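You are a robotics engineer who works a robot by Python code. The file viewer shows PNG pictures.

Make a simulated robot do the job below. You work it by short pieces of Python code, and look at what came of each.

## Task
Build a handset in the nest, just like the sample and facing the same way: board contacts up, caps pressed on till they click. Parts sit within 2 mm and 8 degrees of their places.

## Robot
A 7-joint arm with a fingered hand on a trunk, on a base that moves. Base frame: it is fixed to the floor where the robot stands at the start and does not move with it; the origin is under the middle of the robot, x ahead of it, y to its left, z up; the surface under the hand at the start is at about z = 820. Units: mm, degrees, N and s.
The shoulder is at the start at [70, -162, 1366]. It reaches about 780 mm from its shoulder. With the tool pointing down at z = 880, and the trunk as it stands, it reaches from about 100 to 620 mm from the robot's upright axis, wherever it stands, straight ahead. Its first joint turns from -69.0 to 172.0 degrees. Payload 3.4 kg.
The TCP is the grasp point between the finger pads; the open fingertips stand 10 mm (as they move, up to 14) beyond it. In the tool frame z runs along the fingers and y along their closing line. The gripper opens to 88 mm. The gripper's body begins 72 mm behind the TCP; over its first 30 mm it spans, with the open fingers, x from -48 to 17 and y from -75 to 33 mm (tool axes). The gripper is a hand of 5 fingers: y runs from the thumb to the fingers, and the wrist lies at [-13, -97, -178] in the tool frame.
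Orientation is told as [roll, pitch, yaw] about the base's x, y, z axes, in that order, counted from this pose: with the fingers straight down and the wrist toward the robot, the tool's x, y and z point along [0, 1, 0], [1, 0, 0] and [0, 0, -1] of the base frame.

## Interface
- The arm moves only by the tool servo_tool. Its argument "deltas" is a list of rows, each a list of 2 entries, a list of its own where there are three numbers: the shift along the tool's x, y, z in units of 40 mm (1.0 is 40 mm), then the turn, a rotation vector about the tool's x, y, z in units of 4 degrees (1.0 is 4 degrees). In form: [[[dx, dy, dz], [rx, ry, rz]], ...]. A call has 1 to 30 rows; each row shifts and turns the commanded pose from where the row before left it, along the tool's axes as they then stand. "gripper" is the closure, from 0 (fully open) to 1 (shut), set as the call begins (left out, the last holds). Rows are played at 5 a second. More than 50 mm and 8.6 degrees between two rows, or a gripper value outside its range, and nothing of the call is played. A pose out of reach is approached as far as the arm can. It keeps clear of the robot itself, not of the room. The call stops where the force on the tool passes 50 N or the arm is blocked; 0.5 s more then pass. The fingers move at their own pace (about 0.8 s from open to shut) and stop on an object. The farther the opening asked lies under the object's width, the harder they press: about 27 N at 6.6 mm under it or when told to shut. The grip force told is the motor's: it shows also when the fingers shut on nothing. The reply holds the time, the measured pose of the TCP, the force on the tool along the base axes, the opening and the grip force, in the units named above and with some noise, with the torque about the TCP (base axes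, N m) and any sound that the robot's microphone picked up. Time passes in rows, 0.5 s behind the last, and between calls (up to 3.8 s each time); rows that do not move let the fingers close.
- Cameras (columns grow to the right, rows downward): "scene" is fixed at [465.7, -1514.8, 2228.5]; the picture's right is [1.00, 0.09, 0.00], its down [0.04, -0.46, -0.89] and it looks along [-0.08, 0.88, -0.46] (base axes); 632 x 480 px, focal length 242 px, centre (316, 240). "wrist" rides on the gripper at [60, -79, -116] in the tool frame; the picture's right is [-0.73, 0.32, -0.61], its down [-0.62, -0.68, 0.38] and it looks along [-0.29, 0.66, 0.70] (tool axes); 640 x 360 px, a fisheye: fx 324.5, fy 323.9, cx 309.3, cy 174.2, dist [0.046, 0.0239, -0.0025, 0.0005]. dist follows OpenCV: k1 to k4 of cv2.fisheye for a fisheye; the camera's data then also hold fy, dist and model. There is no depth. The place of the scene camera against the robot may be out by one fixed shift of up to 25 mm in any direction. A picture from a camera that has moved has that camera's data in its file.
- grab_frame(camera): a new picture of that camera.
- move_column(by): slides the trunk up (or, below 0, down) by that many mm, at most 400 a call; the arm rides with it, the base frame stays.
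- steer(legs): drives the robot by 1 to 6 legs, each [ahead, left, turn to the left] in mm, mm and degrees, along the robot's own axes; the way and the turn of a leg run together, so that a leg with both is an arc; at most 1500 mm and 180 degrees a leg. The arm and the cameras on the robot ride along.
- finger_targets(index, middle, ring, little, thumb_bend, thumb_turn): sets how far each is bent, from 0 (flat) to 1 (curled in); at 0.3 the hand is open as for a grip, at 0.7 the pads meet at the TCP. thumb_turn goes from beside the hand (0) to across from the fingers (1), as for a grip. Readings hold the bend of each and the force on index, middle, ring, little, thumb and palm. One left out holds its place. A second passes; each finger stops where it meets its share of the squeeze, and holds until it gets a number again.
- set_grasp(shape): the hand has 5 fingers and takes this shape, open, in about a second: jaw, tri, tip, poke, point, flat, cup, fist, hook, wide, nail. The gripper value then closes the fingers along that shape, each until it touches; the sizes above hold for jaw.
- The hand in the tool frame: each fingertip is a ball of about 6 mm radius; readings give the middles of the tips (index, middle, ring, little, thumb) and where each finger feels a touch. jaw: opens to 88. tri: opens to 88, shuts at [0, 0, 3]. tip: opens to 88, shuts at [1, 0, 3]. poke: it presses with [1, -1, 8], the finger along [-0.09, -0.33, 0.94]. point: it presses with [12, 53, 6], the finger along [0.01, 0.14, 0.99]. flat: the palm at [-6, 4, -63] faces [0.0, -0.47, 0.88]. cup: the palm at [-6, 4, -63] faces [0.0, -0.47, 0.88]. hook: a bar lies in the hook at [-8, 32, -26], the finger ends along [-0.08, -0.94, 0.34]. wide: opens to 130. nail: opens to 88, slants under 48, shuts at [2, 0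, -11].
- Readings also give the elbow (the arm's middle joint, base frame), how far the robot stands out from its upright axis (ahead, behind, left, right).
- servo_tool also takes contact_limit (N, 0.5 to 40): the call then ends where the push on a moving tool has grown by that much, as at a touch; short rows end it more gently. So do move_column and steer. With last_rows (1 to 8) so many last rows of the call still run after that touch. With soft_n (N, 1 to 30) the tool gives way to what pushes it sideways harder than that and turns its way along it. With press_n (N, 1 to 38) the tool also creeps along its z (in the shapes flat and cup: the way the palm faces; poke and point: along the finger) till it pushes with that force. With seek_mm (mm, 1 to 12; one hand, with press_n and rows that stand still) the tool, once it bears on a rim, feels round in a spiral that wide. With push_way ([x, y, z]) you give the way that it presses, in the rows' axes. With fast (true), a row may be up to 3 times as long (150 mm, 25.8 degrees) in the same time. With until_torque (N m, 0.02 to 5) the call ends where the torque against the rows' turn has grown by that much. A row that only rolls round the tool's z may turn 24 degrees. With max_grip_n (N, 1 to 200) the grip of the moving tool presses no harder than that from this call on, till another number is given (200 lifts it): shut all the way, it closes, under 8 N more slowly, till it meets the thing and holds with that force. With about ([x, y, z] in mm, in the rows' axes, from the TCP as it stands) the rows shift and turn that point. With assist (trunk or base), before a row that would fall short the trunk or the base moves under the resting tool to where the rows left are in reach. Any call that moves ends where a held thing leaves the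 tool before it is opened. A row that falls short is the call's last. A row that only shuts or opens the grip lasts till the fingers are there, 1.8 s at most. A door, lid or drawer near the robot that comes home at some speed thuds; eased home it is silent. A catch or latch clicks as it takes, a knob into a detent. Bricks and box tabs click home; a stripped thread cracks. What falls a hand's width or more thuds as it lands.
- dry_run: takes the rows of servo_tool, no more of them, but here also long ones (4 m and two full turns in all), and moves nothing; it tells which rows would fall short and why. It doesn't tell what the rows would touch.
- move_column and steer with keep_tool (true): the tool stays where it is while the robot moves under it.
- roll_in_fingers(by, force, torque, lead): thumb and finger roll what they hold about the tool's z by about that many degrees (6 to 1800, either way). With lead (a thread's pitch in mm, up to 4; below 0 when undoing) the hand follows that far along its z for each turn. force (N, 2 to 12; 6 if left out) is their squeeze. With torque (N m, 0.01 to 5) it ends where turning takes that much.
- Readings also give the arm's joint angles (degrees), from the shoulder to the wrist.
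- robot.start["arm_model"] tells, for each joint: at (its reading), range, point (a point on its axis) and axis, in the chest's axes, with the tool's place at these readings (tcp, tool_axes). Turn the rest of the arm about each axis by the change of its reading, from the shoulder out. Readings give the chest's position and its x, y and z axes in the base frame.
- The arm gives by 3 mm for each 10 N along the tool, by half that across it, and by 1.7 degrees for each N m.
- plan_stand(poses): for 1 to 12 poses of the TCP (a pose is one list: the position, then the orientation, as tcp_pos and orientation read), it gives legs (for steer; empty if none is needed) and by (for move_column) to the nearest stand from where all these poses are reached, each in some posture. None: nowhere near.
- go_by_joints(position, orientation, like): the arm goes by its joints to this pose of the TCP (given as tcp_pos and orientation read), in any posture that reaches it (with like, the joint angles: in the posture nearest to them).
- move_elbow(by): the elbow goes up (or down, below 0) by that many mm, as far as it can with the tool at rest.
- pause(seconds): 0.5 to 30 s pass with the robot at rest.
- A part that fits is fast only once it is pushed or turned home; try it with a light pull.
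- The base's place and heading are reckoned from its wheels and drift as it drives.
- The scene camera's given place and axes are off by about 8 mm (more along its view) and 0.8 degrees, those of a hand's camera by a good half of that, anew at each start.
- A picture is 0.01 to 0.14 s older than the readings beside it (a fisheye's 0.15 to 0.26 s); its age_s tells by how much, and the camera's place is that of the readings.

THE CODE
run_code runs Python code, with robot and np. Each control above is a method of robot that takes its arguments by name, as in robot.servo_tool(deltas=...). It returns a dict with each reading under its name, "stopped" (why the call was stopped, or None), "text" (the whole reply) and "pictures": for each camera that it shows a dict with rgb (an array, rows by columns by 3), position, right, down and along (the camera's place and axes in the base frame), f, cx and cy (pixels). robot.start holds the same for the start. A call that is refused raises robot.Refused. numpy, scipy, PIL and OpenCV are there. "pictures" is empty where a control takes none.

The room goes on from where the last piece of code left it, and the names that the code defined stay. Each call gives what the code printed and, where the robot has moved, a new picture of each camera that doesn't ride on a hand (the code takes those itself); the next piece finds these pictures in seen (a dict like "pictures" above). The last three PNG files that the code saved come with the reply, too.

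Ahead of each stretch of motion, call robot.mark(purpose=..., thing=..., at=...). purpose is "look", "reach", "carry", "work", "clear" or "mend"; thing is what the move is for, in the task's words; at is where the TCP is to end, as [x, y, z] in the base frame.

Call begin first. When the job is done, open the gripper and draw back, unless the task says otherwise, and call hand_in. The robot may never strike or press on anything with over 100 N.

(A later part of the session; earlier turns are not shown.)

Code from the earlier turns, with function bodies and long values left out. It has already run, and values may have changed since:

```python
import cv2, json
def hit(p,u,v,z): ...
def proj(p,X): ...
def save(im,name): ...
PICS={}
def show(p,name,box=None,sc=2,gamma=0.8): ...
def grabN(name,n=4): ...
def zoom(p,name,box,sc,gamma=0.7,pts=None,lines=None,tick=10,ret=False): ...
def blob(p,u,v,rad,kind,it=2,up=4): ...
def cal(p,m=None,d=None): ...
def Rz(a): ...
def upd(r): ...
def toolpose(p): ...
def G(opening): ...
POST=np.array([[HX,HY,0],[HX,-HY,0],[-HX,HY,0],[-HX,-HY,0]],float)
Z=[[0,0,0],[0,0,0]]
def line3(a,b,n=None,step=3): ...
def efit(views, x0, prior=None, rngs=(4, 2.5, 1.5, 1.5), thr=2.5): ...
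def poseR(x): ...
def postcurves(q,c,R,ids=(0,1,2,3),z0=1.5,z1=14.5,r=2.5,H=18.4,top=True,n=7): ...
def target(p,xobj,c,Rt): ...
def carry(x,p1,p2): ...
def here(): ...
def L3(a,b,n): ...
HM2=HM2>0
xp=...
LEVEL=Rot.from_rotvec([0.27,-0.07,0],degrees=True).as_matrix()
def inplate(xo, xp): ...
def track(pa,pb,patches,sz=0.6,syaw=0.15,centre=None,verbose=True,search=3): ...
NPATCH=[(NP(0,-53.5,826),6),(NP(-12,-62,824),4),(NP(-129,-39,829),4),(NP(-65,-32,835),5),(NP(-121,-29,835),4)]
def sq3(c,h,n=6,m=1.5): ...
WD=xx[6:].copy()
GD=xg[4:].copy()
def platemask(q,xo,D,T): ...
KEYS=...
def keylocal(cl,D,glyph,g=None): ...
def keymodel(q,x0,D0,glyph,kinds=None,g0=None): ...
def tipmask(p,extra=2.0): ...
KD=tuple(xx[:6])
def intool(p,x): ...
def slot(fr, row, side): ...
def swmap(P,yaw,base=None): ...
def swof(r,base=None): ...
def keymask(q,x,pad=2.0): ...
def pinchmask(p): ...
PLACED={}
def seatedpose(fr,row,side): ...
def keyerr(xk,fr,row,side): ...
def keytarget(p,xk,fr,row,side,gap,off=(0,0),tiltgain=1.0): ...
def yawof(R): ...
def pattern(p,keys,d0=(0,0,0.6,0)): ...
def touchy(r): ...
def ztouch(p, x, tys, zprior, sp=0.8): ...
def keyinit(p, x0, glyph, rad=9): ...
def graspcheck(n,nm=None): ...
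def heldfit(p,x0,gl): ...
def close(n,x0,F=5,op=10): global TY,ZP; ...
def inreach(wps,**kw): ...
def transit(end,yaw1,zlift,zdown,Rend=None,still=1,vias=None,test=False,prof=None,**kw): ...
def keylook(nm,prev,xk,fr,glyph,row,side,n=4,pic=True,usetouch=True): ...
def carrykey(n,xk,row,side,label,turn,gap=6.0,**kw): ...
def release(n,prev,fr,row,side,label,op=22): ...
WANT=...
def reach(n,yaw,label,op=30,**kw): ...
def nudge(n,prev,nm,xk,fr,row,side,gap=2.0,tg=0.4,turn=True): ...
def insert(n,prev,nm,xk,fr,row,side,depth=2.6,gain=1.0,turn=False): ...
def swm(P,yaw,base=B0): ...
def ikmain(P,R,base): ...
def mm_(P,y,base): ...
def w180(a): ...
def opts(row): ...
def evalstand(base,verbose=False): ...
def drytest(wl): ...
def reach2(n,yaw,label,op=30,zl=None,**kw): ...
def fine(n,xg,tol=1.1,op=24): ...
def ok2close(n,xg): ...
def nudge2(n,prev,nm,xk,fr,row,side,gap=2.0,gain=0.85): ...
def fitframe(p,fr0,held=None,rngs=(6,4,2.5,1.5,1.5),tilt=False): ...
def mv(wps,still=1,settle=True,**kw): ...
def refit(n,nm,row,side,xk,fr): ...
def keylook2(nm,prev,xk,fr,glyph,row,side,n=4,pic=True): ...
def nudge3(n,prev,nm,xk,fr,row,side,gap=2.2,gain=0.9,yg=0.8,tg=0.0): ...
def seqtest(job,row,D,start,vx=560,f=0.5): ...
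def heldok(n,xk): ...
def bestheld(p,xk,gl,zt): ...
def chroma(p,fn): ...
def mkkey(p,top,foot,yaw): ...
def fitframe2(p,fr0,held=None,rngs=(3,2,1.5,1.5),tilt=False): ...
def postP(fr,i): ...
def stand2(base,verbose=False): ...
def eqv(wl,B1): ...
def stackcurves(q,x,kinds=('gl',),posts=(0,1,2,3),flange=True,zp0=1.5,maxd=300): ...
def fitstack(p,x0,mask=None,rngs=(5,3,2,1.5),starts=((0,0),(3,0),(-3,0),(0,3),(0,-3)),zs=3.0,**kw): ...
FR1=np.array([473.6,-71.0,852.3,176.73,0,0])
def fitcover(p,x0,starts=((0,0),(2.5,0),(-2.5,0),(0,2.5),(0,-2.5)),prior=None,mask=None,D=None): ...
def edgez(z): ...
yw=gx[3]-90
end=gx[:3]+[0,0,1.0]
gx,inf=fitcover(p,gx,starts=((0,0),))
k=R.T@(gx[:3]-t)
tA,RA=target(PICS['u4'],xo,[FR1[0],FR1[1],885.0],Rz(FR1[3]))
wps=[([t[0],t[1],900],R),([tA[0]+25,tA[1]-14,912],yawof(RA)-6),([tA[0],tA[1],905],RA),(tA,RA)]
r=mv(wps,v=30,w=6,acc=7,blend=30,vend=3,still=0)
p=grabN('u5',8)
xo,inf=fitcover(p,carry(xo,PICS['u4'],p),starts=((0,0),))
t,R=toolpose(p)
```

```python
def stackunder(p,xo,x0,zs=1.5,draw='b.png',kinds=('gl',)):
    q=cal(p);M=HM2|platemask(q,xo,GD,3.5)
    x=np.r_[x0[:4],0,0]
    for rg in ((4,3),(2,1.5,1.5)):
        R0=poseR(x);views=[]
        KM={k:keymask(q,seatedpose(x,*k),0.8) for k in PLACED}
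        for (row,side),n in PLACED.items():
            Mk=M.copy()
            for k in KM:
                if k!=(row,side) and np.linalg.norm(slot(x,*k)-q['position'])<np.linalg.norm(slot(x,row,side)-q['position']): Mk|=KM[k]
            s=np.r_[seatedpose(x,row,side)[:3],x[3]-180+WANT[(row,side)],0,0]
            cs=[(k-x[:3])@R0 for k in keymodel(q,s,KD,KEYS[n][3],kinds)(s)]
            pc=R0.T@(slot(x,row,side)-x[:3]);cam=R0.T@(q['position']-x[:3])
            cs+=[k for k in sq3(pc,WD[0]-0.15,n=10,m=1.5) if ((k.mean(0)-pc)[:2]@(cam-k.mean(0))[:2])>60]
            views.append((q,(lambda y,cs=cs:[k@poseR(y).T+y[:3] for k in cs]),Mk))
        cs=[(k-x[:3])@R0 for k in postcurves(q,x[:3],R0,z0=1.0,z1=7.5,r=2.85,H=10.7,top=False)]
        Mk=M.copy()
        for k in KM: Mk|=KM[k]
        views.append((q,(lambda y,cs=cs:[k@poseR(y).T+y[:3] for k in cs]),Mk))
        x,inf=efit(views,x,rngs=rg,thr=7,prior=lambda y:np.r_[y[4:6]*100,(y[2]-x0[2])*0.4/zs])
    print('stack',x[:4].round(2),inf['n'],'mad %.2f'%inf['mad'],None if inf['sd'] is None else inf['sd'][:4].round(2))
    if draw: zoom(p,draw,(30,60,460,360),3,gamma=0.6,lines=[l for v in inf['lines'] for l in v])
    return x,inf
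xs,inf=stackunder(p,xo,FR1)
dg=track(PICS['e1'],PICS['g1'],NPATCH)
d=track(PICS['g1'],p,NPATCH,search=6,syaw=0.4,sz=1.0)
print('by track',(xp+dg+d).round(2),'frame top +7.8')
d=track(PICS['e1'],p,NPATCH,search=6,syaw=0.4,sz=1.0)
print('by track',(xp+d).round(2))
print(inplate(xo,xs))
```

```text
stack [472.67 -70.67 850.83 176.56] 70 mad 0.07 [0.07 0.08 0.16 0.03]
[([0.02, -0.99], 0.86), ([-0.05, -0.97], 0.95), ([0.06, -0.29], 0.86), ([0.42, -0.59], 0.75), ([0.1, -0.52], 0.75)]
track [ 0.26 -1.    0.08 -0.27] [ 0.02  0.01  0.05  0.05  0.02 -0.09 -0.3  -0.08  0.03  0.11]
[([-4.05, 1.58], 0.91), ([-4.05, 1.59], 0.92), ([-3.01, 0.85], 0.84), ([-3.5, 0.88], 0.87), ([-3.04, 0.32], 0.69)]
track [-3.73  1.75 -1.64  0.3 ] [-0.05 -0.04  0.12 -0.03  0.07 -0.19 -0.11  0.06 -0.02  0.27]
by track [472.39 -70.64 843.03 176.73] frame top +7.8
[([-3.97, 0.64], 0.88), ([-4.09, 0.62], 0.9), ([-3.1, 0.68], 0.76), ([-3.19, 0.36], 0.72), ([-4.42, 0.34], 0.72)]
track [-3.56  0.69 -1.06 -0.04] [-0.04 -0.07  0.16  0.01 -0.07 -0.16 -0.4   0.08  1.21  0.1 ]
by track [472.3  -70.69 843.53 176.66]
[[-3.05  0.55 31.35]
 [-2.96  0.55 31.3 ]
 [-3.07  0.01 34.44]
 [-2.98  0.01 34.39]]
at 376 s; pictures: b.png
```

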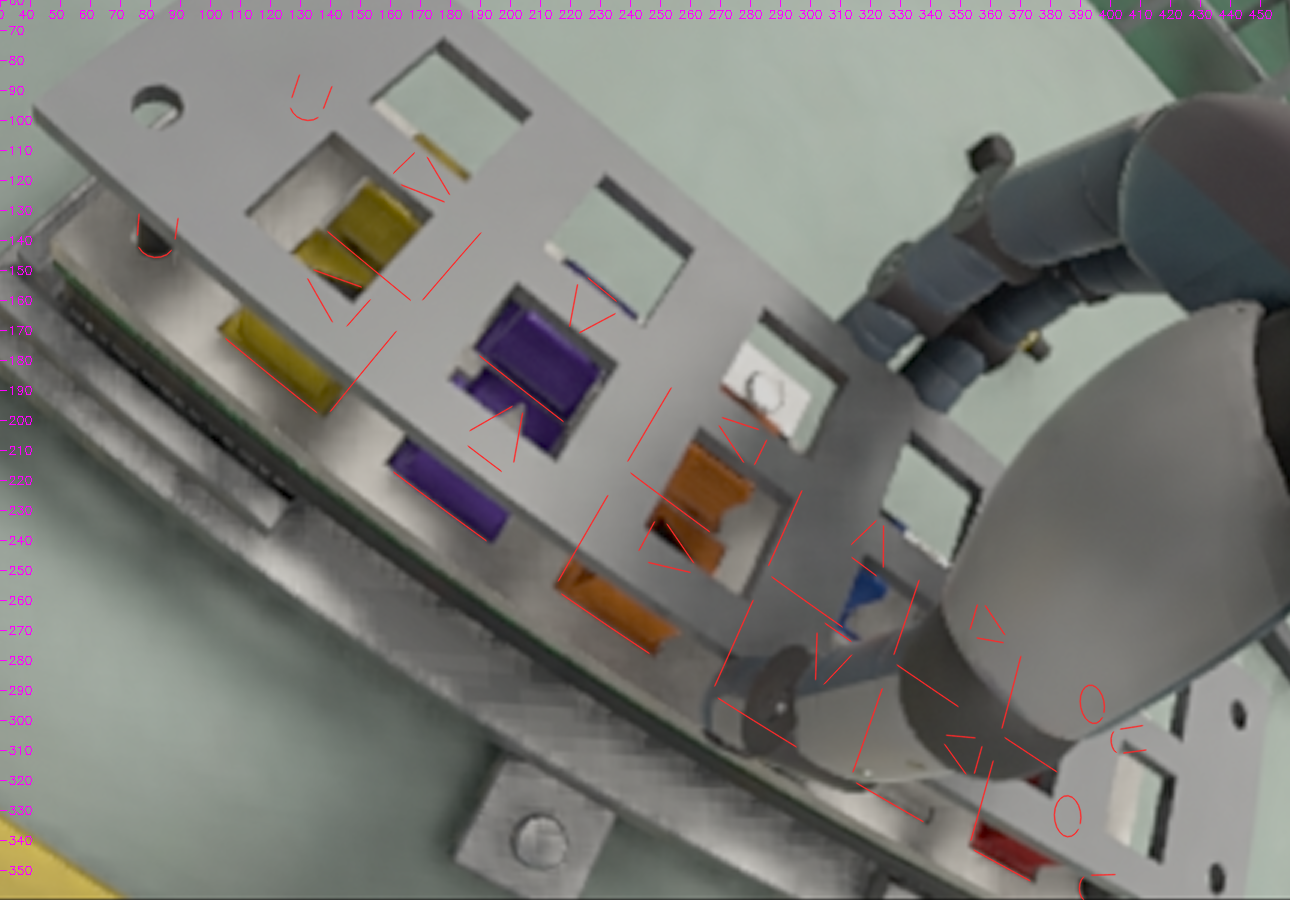

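```python
xs=np.array([472.5,-70.67,850.9,176.62,0,0])
tA,RA=target(PICS['u5'],xo,[xs[0],xs[1],xs[2]+20.0],Rz(xs[3])@LEVEL)
r=mv([(tA+[0,0,5],RA),(tA,RA)],v=4,w=1,acc=3,vend=2,blend=2)
p=grabN('u6',8)
xo,inf=fitcover(p,carry(xo,PICS['u5'],p),starts=((0,0),))
zoom(p,'a.png',(0,10,480,360),2.6,gamma=0.7)
xs2,inf=stackunder(p,xo,xs)
d=track(PICS['u5'],p,NPATCH2:=[(np.array(c)+[-3.6,1,-1.3],h) for c,h in NPATCH])
print('by track',(xs[:4]+d).round(2))
print(inplate(xo,xs2));print(inplate(xo,xs[:4]+d))
print(r.get('touch'),r['finger forces'])
```

```text
t 376.8 stop None tcp [474.4, -71.5, 873.6] ori [0.3, 0.2, 86.9] F [1.1, 0.1, -1.1] T [0.0, 0.0, 0.04] open 51.7 gf 16.1
   q [87.5, 62.0, -121.8, 101.2, 83.1, -20.2, -2.4]
t 377.3 stop None tcp [474.3, -71.4, 873.8] ori [0.4, 0.2, 86.9] F [-0.1, -0.4, -0.4] T [-0.02, -0.02, 0.01] open 51.7 gf 15.8
cover [473.68 -71.4  873.18 176.72  -0.07   0.17] 282 mad 0.17
stack [473.57 -71.29 852.2  176.98] 129 mad 0.35 [0.05 0.11 0.13 0.08]
[([1.2, -0.53], 0.83), ([1.01, -0.57], 0.93), ([0.19, -0.23], 0.91), ([0.74, -0.26], 0.86), ([-0.27, 0.08], 0.81)]
track [ 0.76 -0.71  1.33 -0.07] [-0.03  0.01  0.04 -0.   -0.08  0.05 -0.07  0.05  0.45 -0.16]
by track [473.26 -71.38 852.23 176.55]
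[[ 0.03  0.38 20.66]
 [ 0.2   0.38 20.7 ]
 [ 0.03 -0.6  21.27]
 [ 0.2  -0.61 21.32]]
[[ 0.48 -0.31 20.62]
 [ 0.37 -0.31 20.67]
 [ 0.47  0.32 21.24]
 [ 0.37  0.32 21.28]]
[[6.8, 29.1, 3.6], [-7.4, 28.8, 2.5], None, None, [0.7, -28.7, 2.8]] [7.0, 7.9, 0.0, 0.0, 14.9, 0.0]
at 377 s; pictures: scene, a.png, b.png
```

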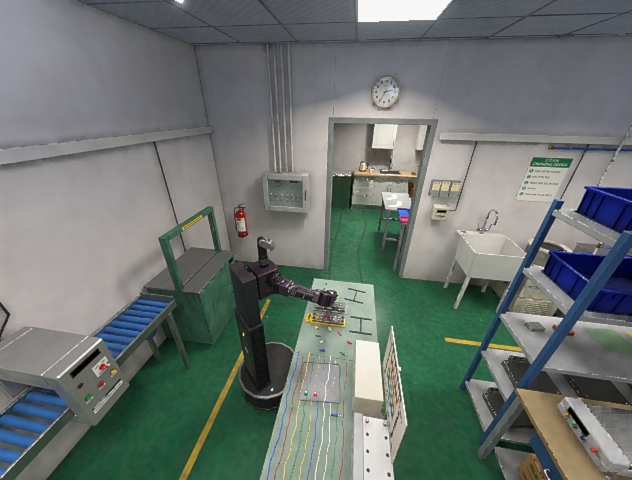

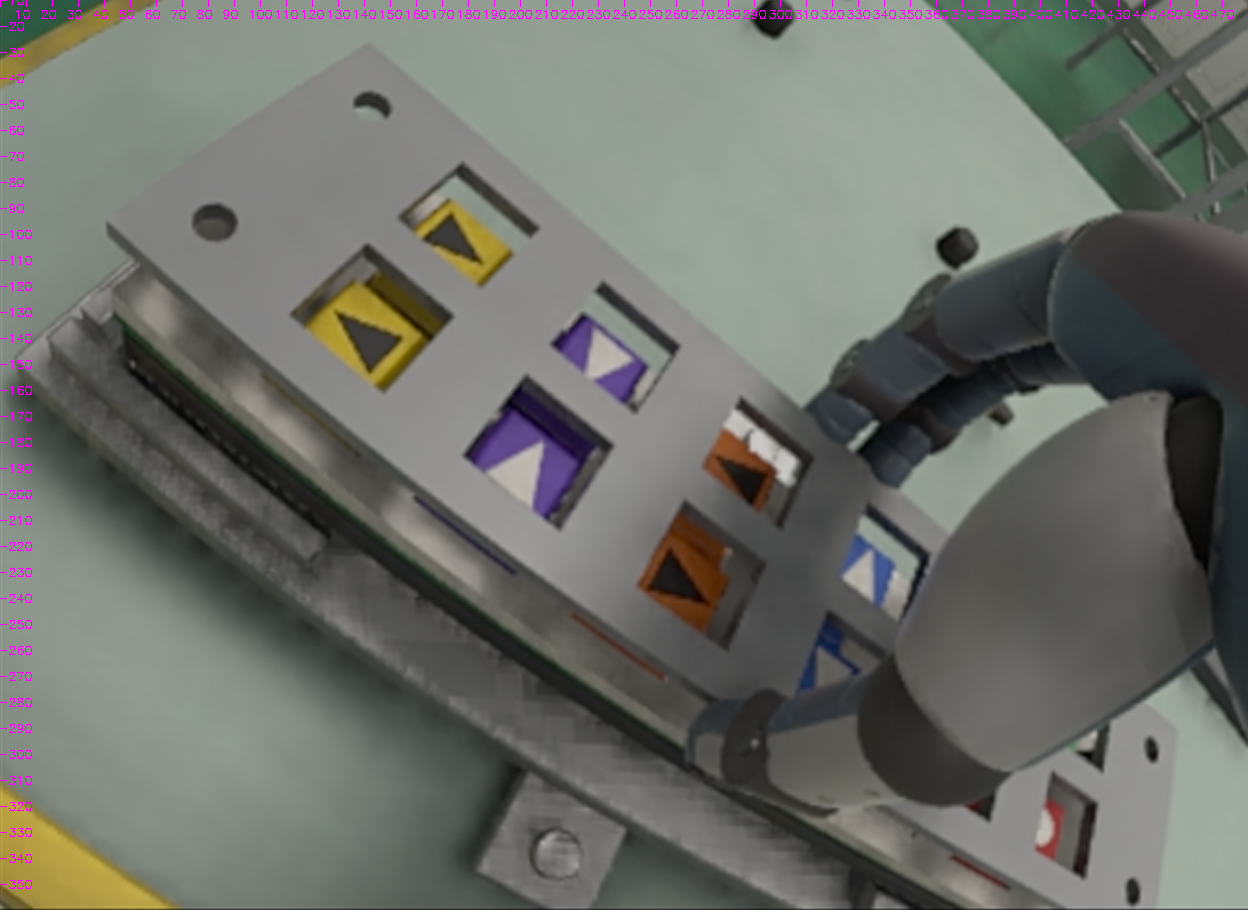

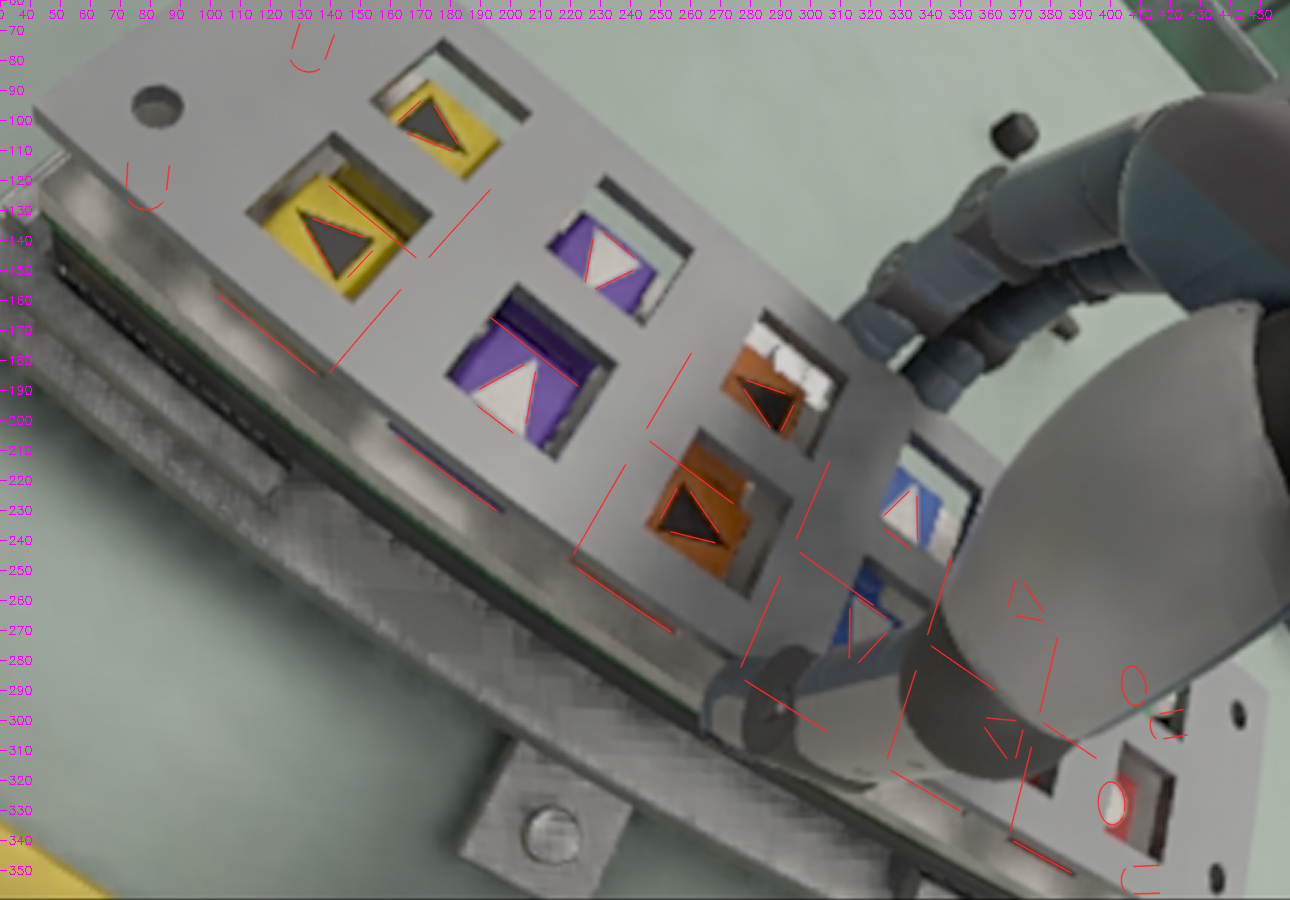

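```python
xs=np.array([473.4,-71.33,852.2,176.74,0,0])
t,R=here()
r=mv([(t+[-0.15,0,-9.5],R)],v=2.2,acc=2,vend=1.5,contact_limit=3.5)
p=grabN('u7',8)
xo_=xo.copy()
def coverfit2(p,x0,xs):
    q=cal(p);M=HM2.copy()
    gap=x0[2]-xs[2]
    if gap<14.5:
        for k in PLACED:
            s=seatedpose(xs,*k);R=poseR(np.r_[s,0,0]);P=np.array([[a*8.2,b*8.2,z] for a in(-1,1) for b in(-1,1) for z in (0,-(14-gap))])@R.T+s[:3]
            m=np.zeros((360,640),np.uint8);cv2.fillConvexPoly(m,cv2.convexHull(np.round(proj(q,P)).astype(np.int32)),1);M|=cv2.dilate(m,np.ones((3,3),np.uint8))>0
    return fitcover(p,x0,starts=((0,0),),mask=M)
xo,inf=coverfit2(p,carry(xo_,PICS['u6'],p),xs)
t,R=toolpose(p);print(R.T@(xo[:3]-t))
zoom(p,'a.png',(0,10,480,360),2.6,gamma=0.7)
d=track(PICS['u6'],p,NPATCH2)
xs=np.r_[xs[:4]+d,0,0];print('by track',xs.round(2));print(inplate(xo,xs))
print(r.get('touch'),r['finger forces'],r['mean force'])
```

```text
t 378.7 stop None tcp [474.6, -71.3, 861.5] ori [0.4, 0.2, 86.9] F [0.2, 0.6, -0.3] T [0.02, 0.0, 0.0] open 51.5 gf 16.3
   q [85.8, 61.3, -121.8, 100.0, 82.7, -18.8, -2.5]
t 379.2 stop None tcp [474.4, -71.3, 861.5] ori [0.4, 0.2, 86.9] F [0.0, 1.4, -1.4] T [0.0, -0.04, 0.01] open 51.5 gf 16.0
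cover [474.03 -70.12 859.44 177.56   0.07   0.58] 117 mad 0.23
[0.42025174 1.15921    2.06463966]
[([-0.24, 0.35], 0.75), ([-0.12, 0.55], 0.96), ([0.95, 0.17], 0.94), ([0.39, 0.14], 0.84), ([1.02, 0.15], 0.9)]
track [ 0.32  0.6  -1.38 -0.01] [ 0.02  0.05  0.01 -0.07  0.05  0.05 -0.01  0.01 -0.08 -0.04]
by track [473.72 -70.73 850.82 176.73   0.     0.  ]
[[ 0.56 -0.94  7.55]
 [ 0.04 -0.94  7.5 ]
 [ 0.53  2.18  9.72]
 [ 0.    2.18  9.68]]
[[6.8, 29.0, 4.2], [-8.1, 29.0, 3.6], None, None, [0.0, -29.2, 2.8]] [7.6, 8.1, 0.0, 0.1, 14.9, 0.0] [-0.75, 0.64, -0.32]
at 379 s; pictures: scene, a.png
```

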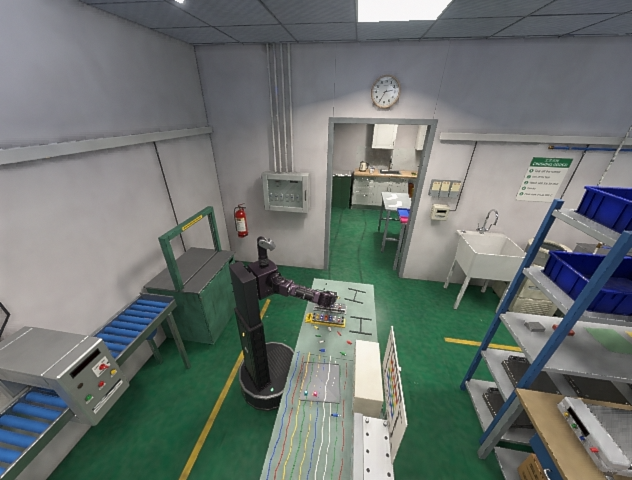

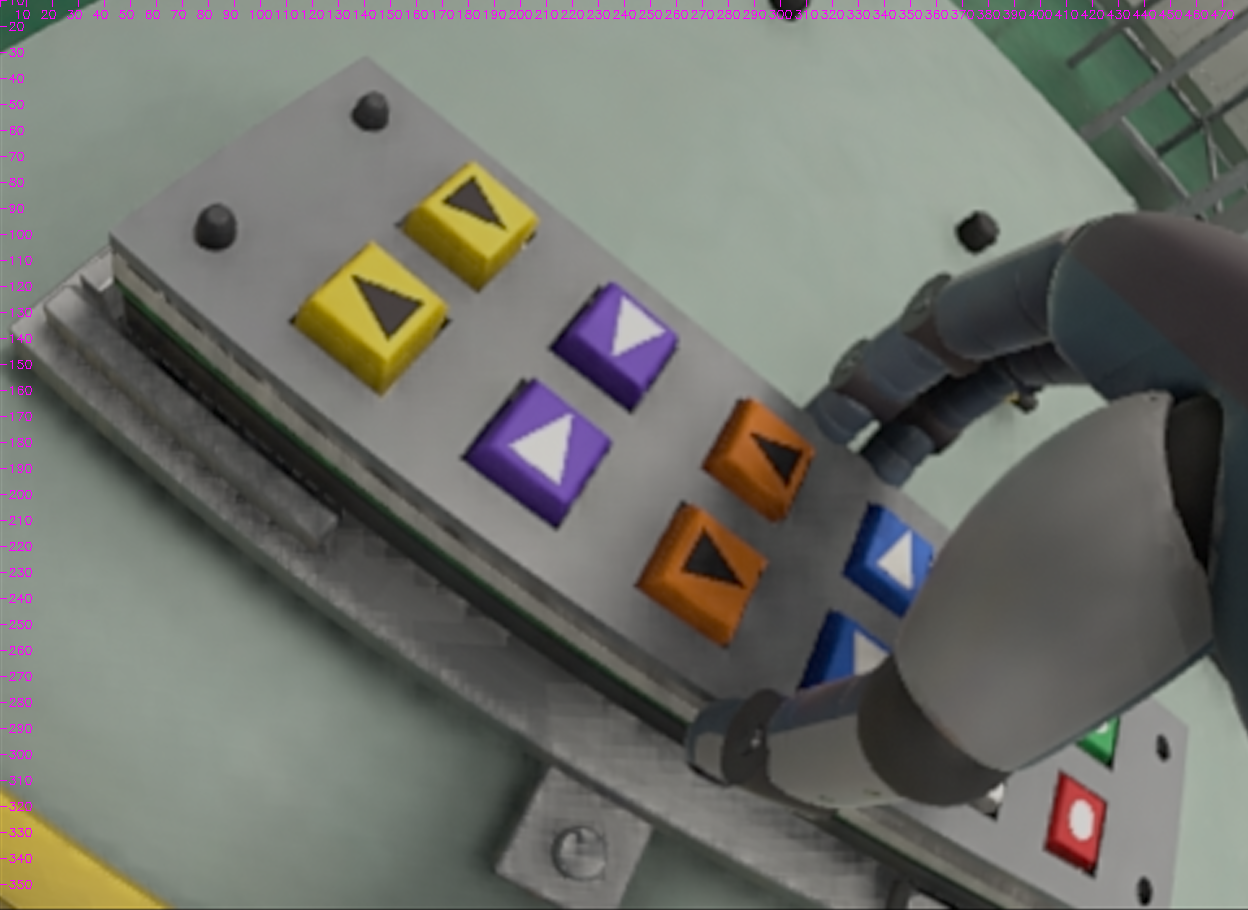

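```python
q=cal(p)
def coveroutline(x):
    R=poseR(x);cs=[L3((117,-26,0),(117,26,0),16),L3((-117,26,0),(-117,-26,0),16),L3((-112,-29,0),(112,-29,0),60),L3((-112,29,0),(112,29,0),60)]
    return [k@R.T+x[:3] for k in cs]
x0=carry(xo_,PICS['u6'],p)
print('carried',x0.round(2))
zoom(p,'a.png',(390,265,470,360),10,gamma=0.7)
zoom(PICS['u6'],'b.png',(390,265,470,360),10,gamma=0.7)
for ty in (-0.5,-1,-1.5):
    x=x0.copy();x[5]+=ty
    print(ty,[proj(q,POST[i]@poseR(x).T+x[:3]).round(1).tolist() for i in range(4)])
print([proj(q,POST[i]@poseR(x0).T+x0[:3]).round(1).tolist() for i in range(4)])
print([proj(q,POST[i]@poseR(xs).T+xs[:3]+[0,0,10.7]).round(1).tolist() for i in range(4)])
```

```text
carried [473.78 -71.31 860.88 176.73   0.05   0.15]
-0.5 [[82.3, 93.7], [143.5, 49.2], [434.1, 353.0], [441.7, 298.5]]
-1 [[82.4, 92.3], [144.0, 47.8], [432.8, 353.1], [440.4, 298.7]]
-1.5 [[82.6, 90.8], [144.6, 46.4], [431.4, 353.1], [439.2, 298.9]]
[[82.1, 95.2], [143.0, 50.6], [435.5, 352.9], [442.9, 298.3]]
[[83.1, 92.8], [144.2, 48.5], [436.1, 351.9], [443.4, 297.3]]
at 379 s; pictures: a.png, b.png
```

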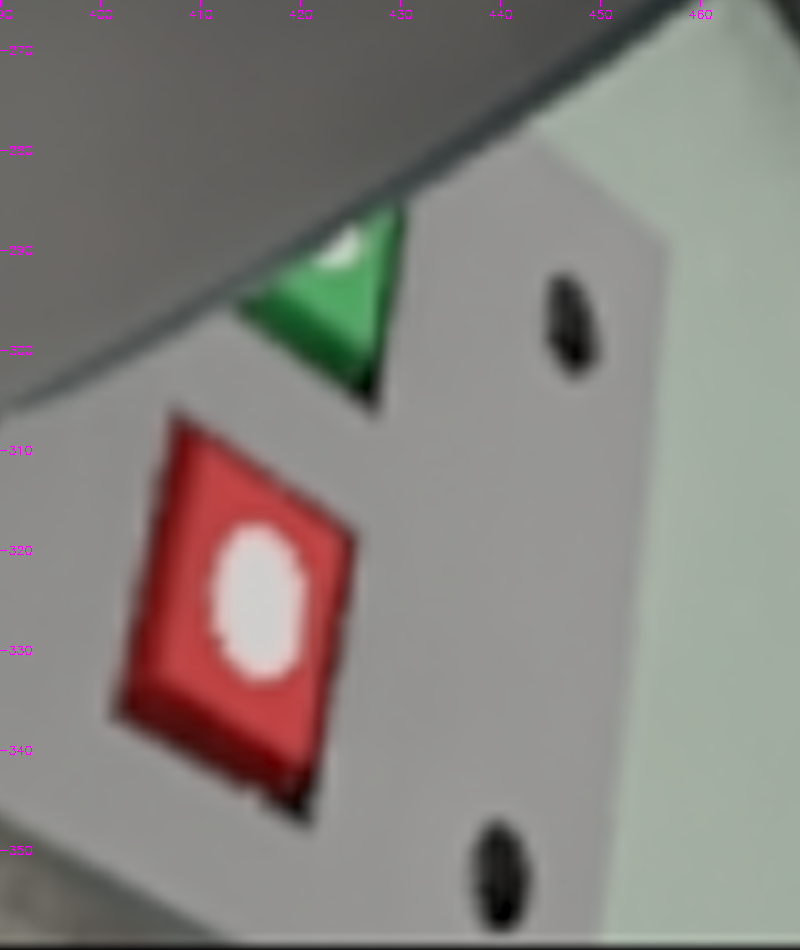

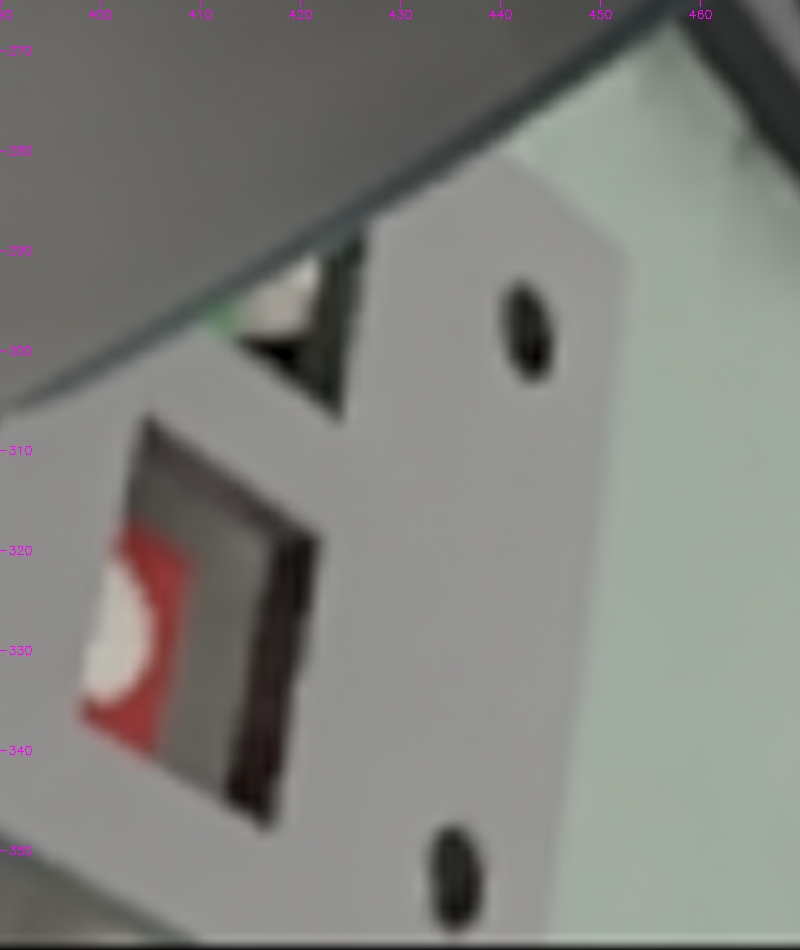

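```python
t,R=here()
R2=Rz(0.12)@R
r=mv([(t+[0,0.3,-0.8],R2),(t+[0,0.3,-4.0],R2)],v=1.2,acc=2,vend=1.2,blend=0.2,contact_limit=4)
p=grabN('u8',8);q=cal(p)
def coverfit3(p,x0):
    q=cal(p)
    def fn(x):
        R=poseR(x);cs=[L3((117,-26,0),(117,26,0),16),L3((-117,26,0),(-117,-26,0),16),L3((-112,-29,0),(112,-29,0),60)]
        return [k@R.T+x[:3] for k in cs]
    return fn
x0=carry(xo_,PICS['u6'],p);print('carried',x0.round(2))
d=track(PICS['u7'],p,NPATCH2);xs=np.r_[xs[:4]+d,0,0];print('stack',xs.round(2))
print([proj(q,POST[i]@poseR(x0).T+x0[:3]).round(1).tolist() for i in range(4)])
zoom(p,'a.png',(0,10,480,360),2.6,gamma=0.7)
zoom(p,'b.png',(390,265,470,360),10,gamma=0.7)
print(r.get('touch'),r['finger forces'],r['mean force'])
```

```text
t 380.4 stop None tcp [474.6, -71.2, 859.5] ori [0.4, 0.2, 86.9] F [-1.5, 1.3, 0.4] T [0.05, -0.03, 0.01] open 50.8 gf 15.5
   q [85.3, 61.0, -121.8, 99.5, 82.9, -18.3, -2.9]
t 380.9 stop None tcp [474.6, -71.2, 859.5] ori [0.4, 0.2, 86.9] F [-1.7, 1.3, -0.3] T [0.01, -0.02, -0.01] open 50.8 gf 15.3
carried [473.98 -71.21 858.88 176.82   0.04   0.14]
[([0.5, 0.3], 0.83), ([0.36, 0.24], 0.97), ([-0.64, 0.31], 0.97), ([-0.17, 0.49], 0.87), ([-0.74, 0.35], 0.94)]
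track [-0.12  0.14  1.24  0.1 ] [-0.05  0.02 -0.   -0.01 -0.06 -0.02  0.03 -0.04  0.08  0.06]
stack [473.6  -70.58 852.06 176.83   0.     0.  ]
[[82.1, 95.2], [143.0, 50.6], [435.5, 352.9], [442.9, 298.3]]
[[7.5, 28.6, 3.8], [-7.8, 29.8, 3.3], None, None, [-0.3, -28.3, 2.7]] [7.9, 8.3, 0.0, 0.1, 14.6, 0.0] [-2.14, 1.56, 0.16]
at 381 s; pictures: scene, a.png, b.png
```

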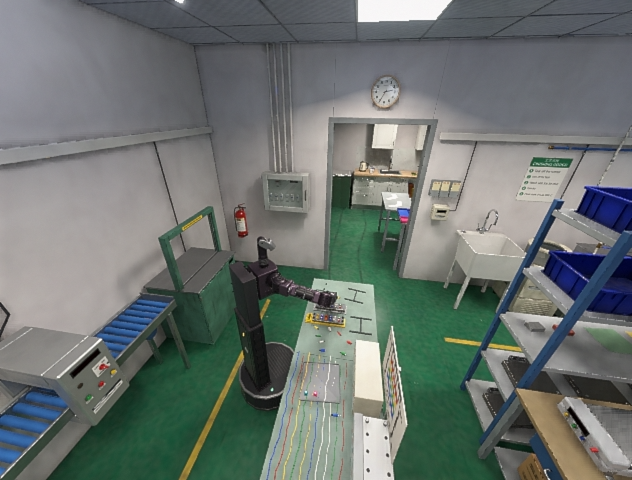

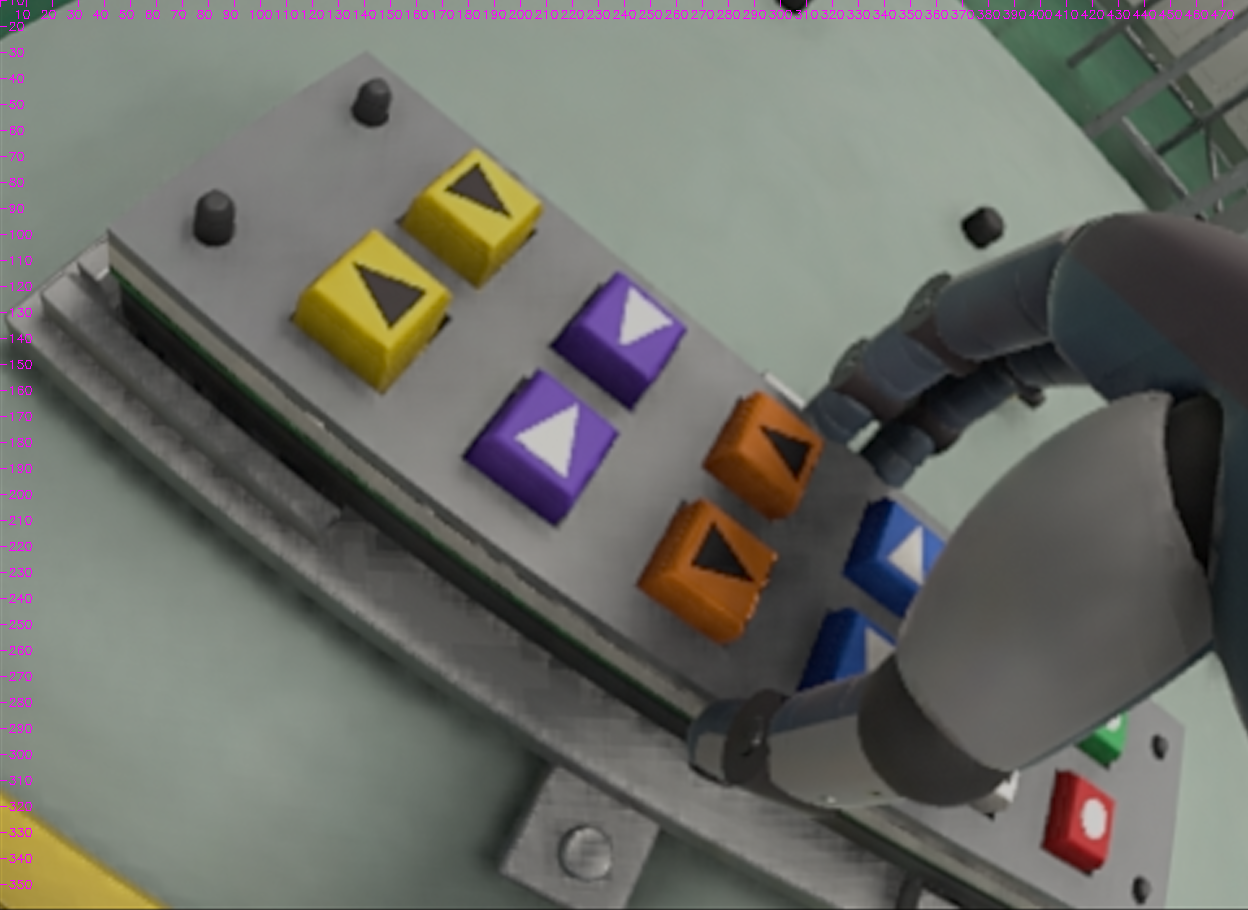

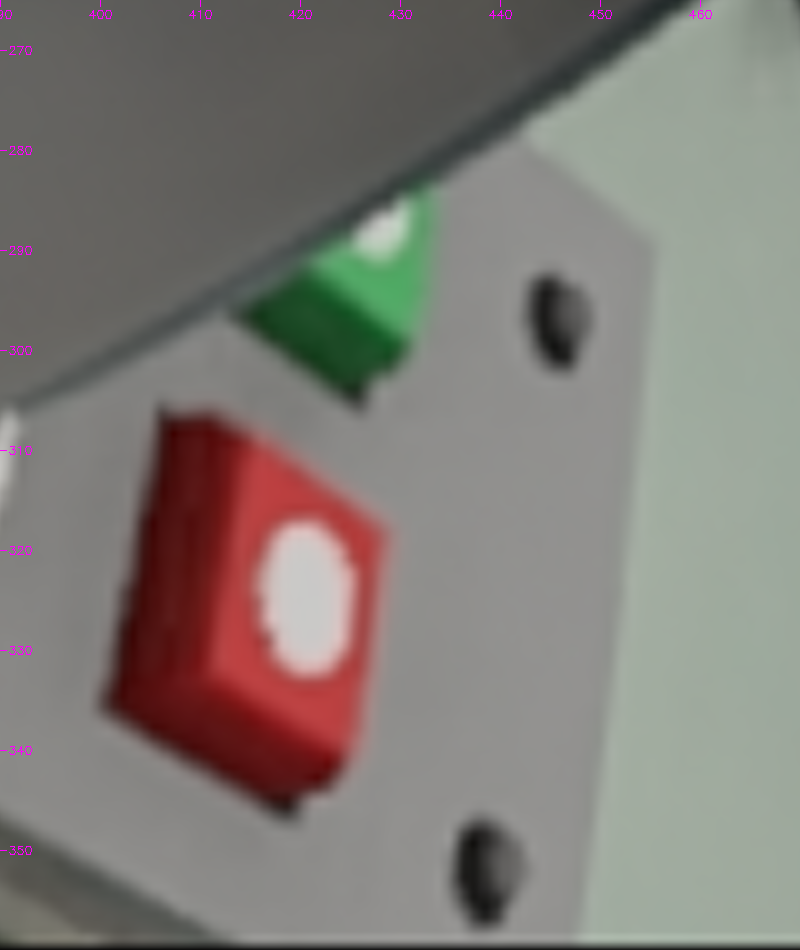

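```python
t,R=here()
r=mv([(t+[-0.35,0.25,-2.0],R)],v=1.2,acc=2,vend=1.2,contact_limit=4)
print(r.get('touch'),r['finger forces'],r['mean force'])
p=grabN('u9',6)
zoom(p,'b.png',(0,10,480,360),2.6,gamma=0.7)
robot.mark(purpose='clear',thing='cover',at=[474.0,-71.0,905.0])
r=upd(robot.servo_tool(deltas=[Z,Z,Z],gripper=G(70)))
print(r.get('touch'),r['fingertips'])
p=grabN('u10',8)
zoom(p,'a.png',(0,10,480,360),2.6,gamma=0.7)
```

```text
t 381.7 stop None tcp [474.8, -71.1, 856.4] ori [0.3, 0.1, 86.9] F [-1.1, 0.1, 0.4] T [0.0, 0.01, 0.03] open 50.7 gf 16.3
   q [84.9, 60.8, -121.8, 99.2, 82.7, -18.0, -2.7]
t 382.2 stop None tcp [474.7, -71.2, 856.4] ori [0.3, 0.1, 86.9] F [-0.7, 1.1, 1.2] T [0.0, -0.02, 0.02] open 49.0 gf 15.5
[[6.4, 29.2, 4.3], [-7.3, 29.4, 3.1], None, None, [-0.3, -29.0, 2.9]] [6.9, 7.5, 0.0, 0.1, 13.8, 0.1] [-1.03, 0.11, 0.67]
t 383.6 stop None tcp [475.1, -71.5, 855.9] ori [0.5, 0.2, 86.9] F [-0.1, 0.1, 0.2] T [-0.02, -0.02, 0.01] open 72.3 gf 0.0
None [[7.7, 41.1, 3.7], [-7.2, 41.6, 4.5], [-21.3, -5.8, -47.1], [-31.2, -6.8, -52.0], [-0.6, -41.8, 3.1]]
at 384 s; pictures: scene, b.png, a.png
```

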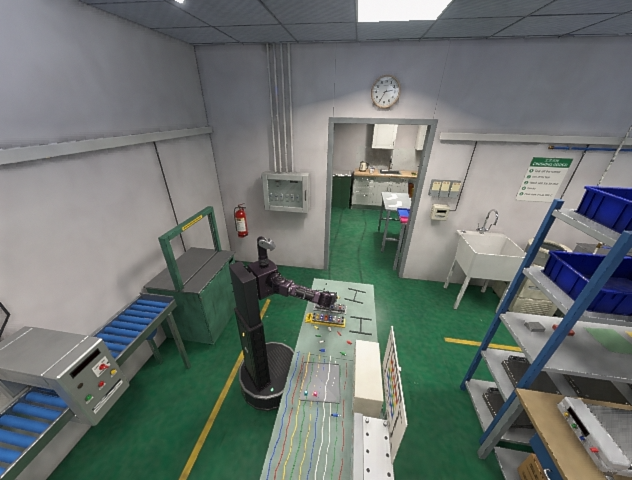

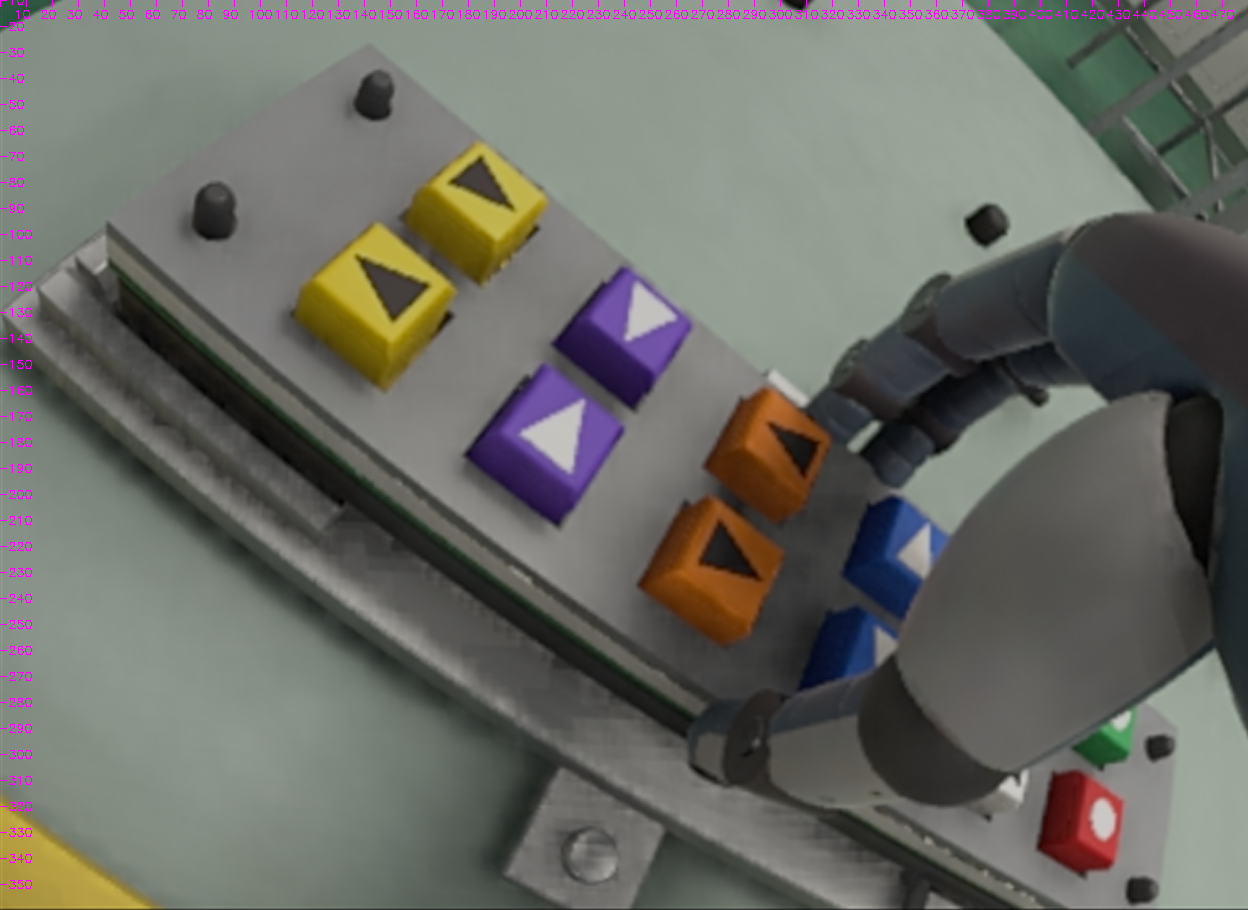

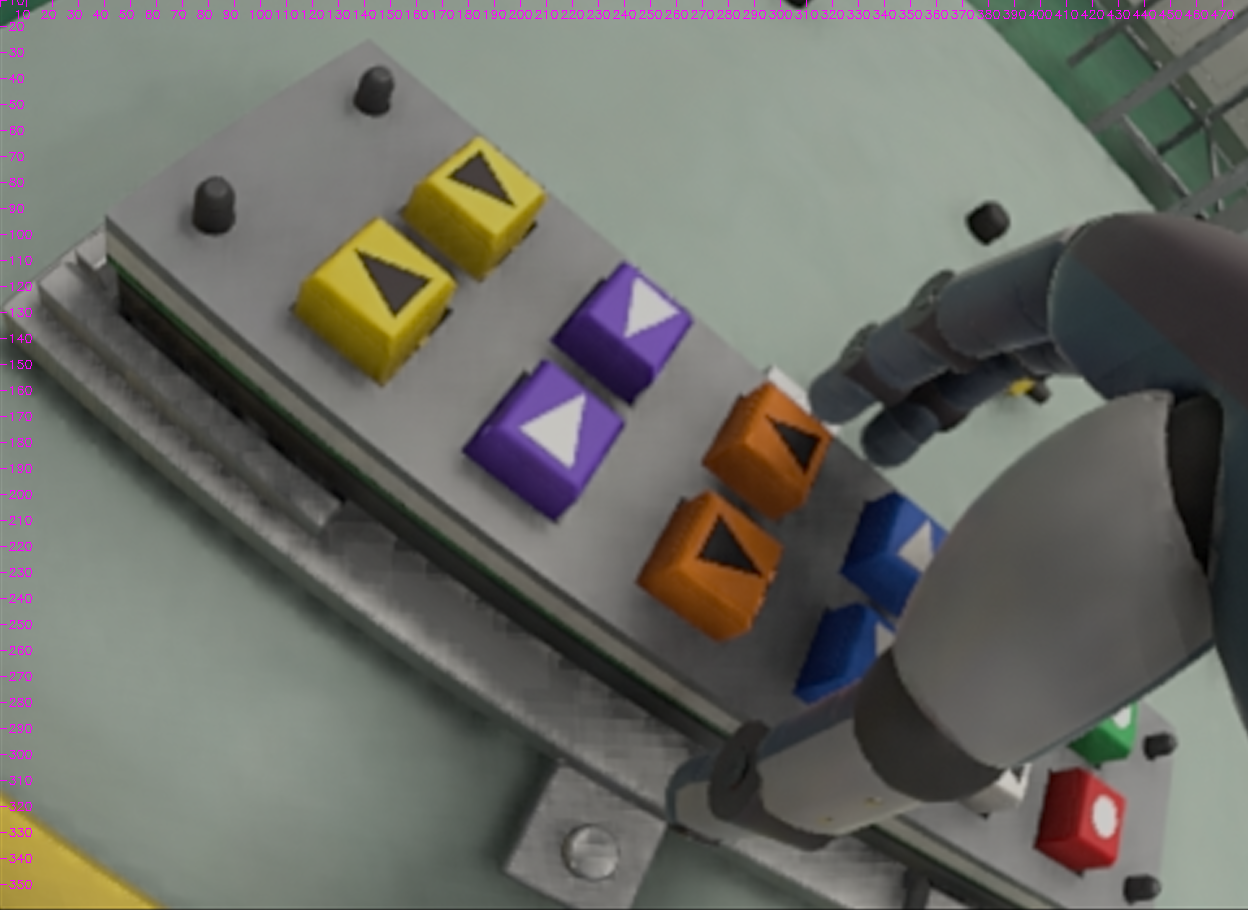

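```python
def capcurves(q,base,ax,rc,H,ch,kinds=('side','bot','topback'),n=7):
    ax=np.array(ax,float);ax/=np.linalg.norm(ax);b=np.array(base,float)
    d=b+ax*H/2-q['position'];d-=ax*(d@ax);D=np.linalg.norm(d);d/=D;s=np.cross(ax,d);out=[]
    a=np.arcsin(min(0.9,rc/D))
    def arc(z,r,a0,a1,m=9):
        t=np.radians(np.linspace(a0,a1,m));return b+ax*z+r*(np.outer(np.cos(t),d)+np.outer(np.sin(t),s))
    if 'side' in kinds:
        for sg in (1,-1):
            o=rc*(sg*s*np.cos(a)-d*np.sin(a));out.append(line3(b+o+ax*0.8,b+o+ax*(H-ch-0.5),n))
    if 'bot' in kinds: out.append(arc(0,rc,108,252,13))
    if 'topback' in kinds: out.append(arc(H,rc-ch,-40,40,7))
    if 'topfront' in kinds: out.append(arc(H,rc-ch,110,250,11))
    return out
V=[('u10',[520,114.5,821.5]),('u1',[753.3,-367.7,821.5]),('u4',[754.5,-369,822]),('u5',[413,152,821]),('w2_up',[518.8,114.8,821.5])]
ims=[]
for k,c in V:
    p=PICS[k];q=cal(p);c=np.array(c,float)
    u=proj(q,c+[0,0,6]);u=blob(p,u[0],u[1],14,'dark');c[:2]=hit(q,u[0],u[1],c[2]+6)[:2]
    x,inf=efit([(q,lambda x:capcurves(q,[x[0],x[1],c[2]],[0,0,1],x[2],x[3],1.2),None)],[c[0],c[1],6.7,12.5],rngs=(3,2,1.5),thr=6)
    print(k,x.round(2),inf['n'],'%.2f'%inf['mad'],np.linalg.norm(c-q['position']).round())
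    u=u.round().astype(int);zoom(p,'t.png',(u[0]-20,max(0,u[1]-20),u[0]+20,max(0,u[1]-20)+40),10,gamma=0.6,lines=inf['lines'][0])
    from PIL import Image
    ims.append(np.array(Image.open('t.png').convert('RGB'))[:400,:400])
save(np.hstack([np.pad(i,((0,400-i.shape[0]),(0,400-i.shape[1]),(0,0))) for i in ims[:4]]),'a.png')
```

```text
u10 [516.38 115.66   6.76  10.73] 34 0.07 313.0
u1 [ 753.74 -369.68    6.88   10.61] 34 0.08 269.0
u4 [ 754.23 -371.06    6.85   10.9 ] 34 0.06 252.0
u5 [409.63 154.01   6.71  10.74] 34 0.07 342.0
w2_up [518.87 116.23   6.69  10.41] 34 0.08 399.0
at 384 s; pictures: t.png, a.png
```

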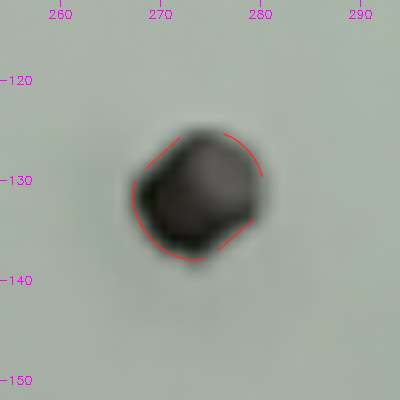

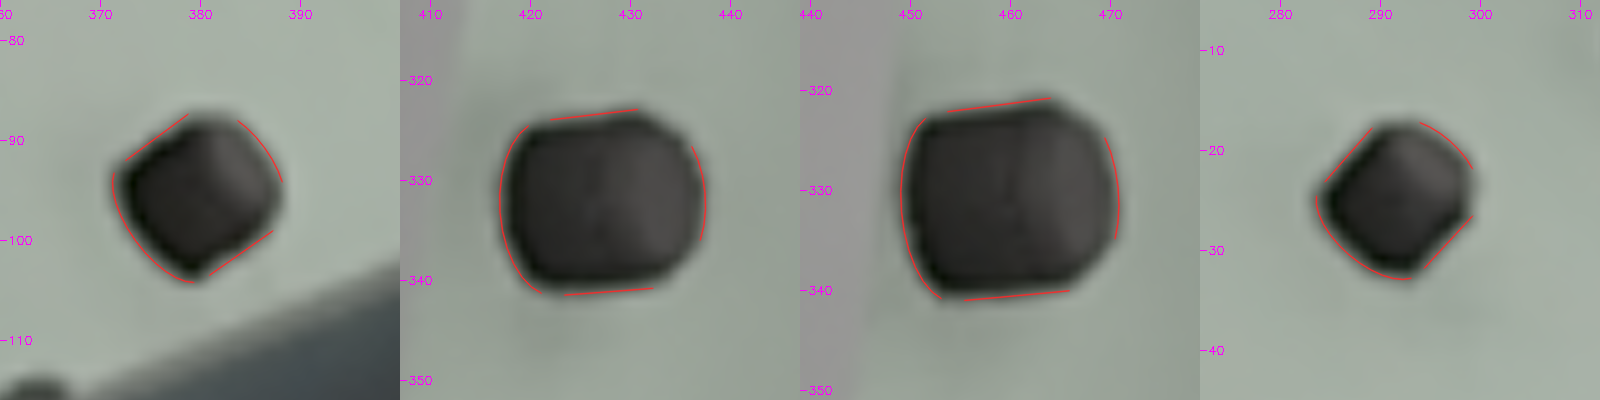

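```python
xs=np.array([473.6,-70.8,851.6,176.75,0,0])
CAPS={'c1':[517.5,115.8],'c2':[411.5,153.5],'c3':[425,227.5],'c4':[754,-370.3]}
t,R=here();c=CAPS['c1']
robot.mark(purpose='reach',thing='cap 1',at=[c[0],c[1],831.0])
r=mv([([t[0],t[1],897],86.7),([c[0]-4,c[1]-20,893],86.7),([c[0],c[1],858],86.7)],v=32,acc=12,blend=25,still=0,settle=False)
r=upd(robot.set_grasp(shape='tip'))
r=upd(robot.pause(seconds=0.5))
p=grabN('c1_a',6);q=cal(p)
def findcap(p,c,z=821.3,mask=None,free=False):
    q=cal(p);c=np.r_[c[:2],z]
    u=proj(q,c+[0,0,5.5]);D=np.linalg.norm(c-q['position']);u=blob(p,u[0],u[1],int(14*324/D),'dark');c[:2]=hit(q,u[0],u[1],z+5.5)[:2]
    x,inf=efit([(q,lambda x:capcurves(q,[x[0],x[1],z],[0,0,1],x[2],x[3],x[4],kinds=('side','bot','topback','topfront') if free else ('side','bot','topback')),mask)],[c[0],c[1],6.7,10.7,1.2],rngs=(3,2,1.5),thr=5,prior=(lambda x:np.r_[x[4]-1.2]*0.1) if free else lambda x:(x[2:]-[6.7,10.7,1.2])*[1,1,5])
    print('cap',x.round(2),inf['n'],'%.2f'%inf['mad']);u=u.round().astype(int)
    zoom(p,'b.png',(u[0]-35,u[1]-35,u[0]+35,u[1]+35),11,gamma=0.6,lines=inf['lines'][0])
    return x
xc=findcap(p,c,free=True);show(p,'a.png')
```

```text
t 386.2 stop None tcp [515.8, 115.2, 857.0] ori [-0.1, -0.1, 86.9] F [-0.3, -0.1, 0.9] T [0.01, -0.01, -0.01] open 72.3 gf 0.1
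   q [74.3, 26.7, -101.7, 52.2, 108.3, -32.0, -28.6]
t 387.1 stop None tcp [515.9, 115.1, 857.2] ori [-0.1, -0.1, 86.9] F [0.4, 0.9, -0.7] T [0.0, 0.01, -0.01] open 78.5 gf 0.1
t 387.7 stop None tcp [515.9, 115.1, 857.2] ori [-0.1, -0.1, 86.9] F [-0.7, -0.3, -0.5] T [0.01, 0.02, -0.01] open 87.0 gf 0.1
cap [516.72 117.94   6.94  11.58   1.91] 38 0.07
at 388 s; pictures: scene, b.png, a.png
```

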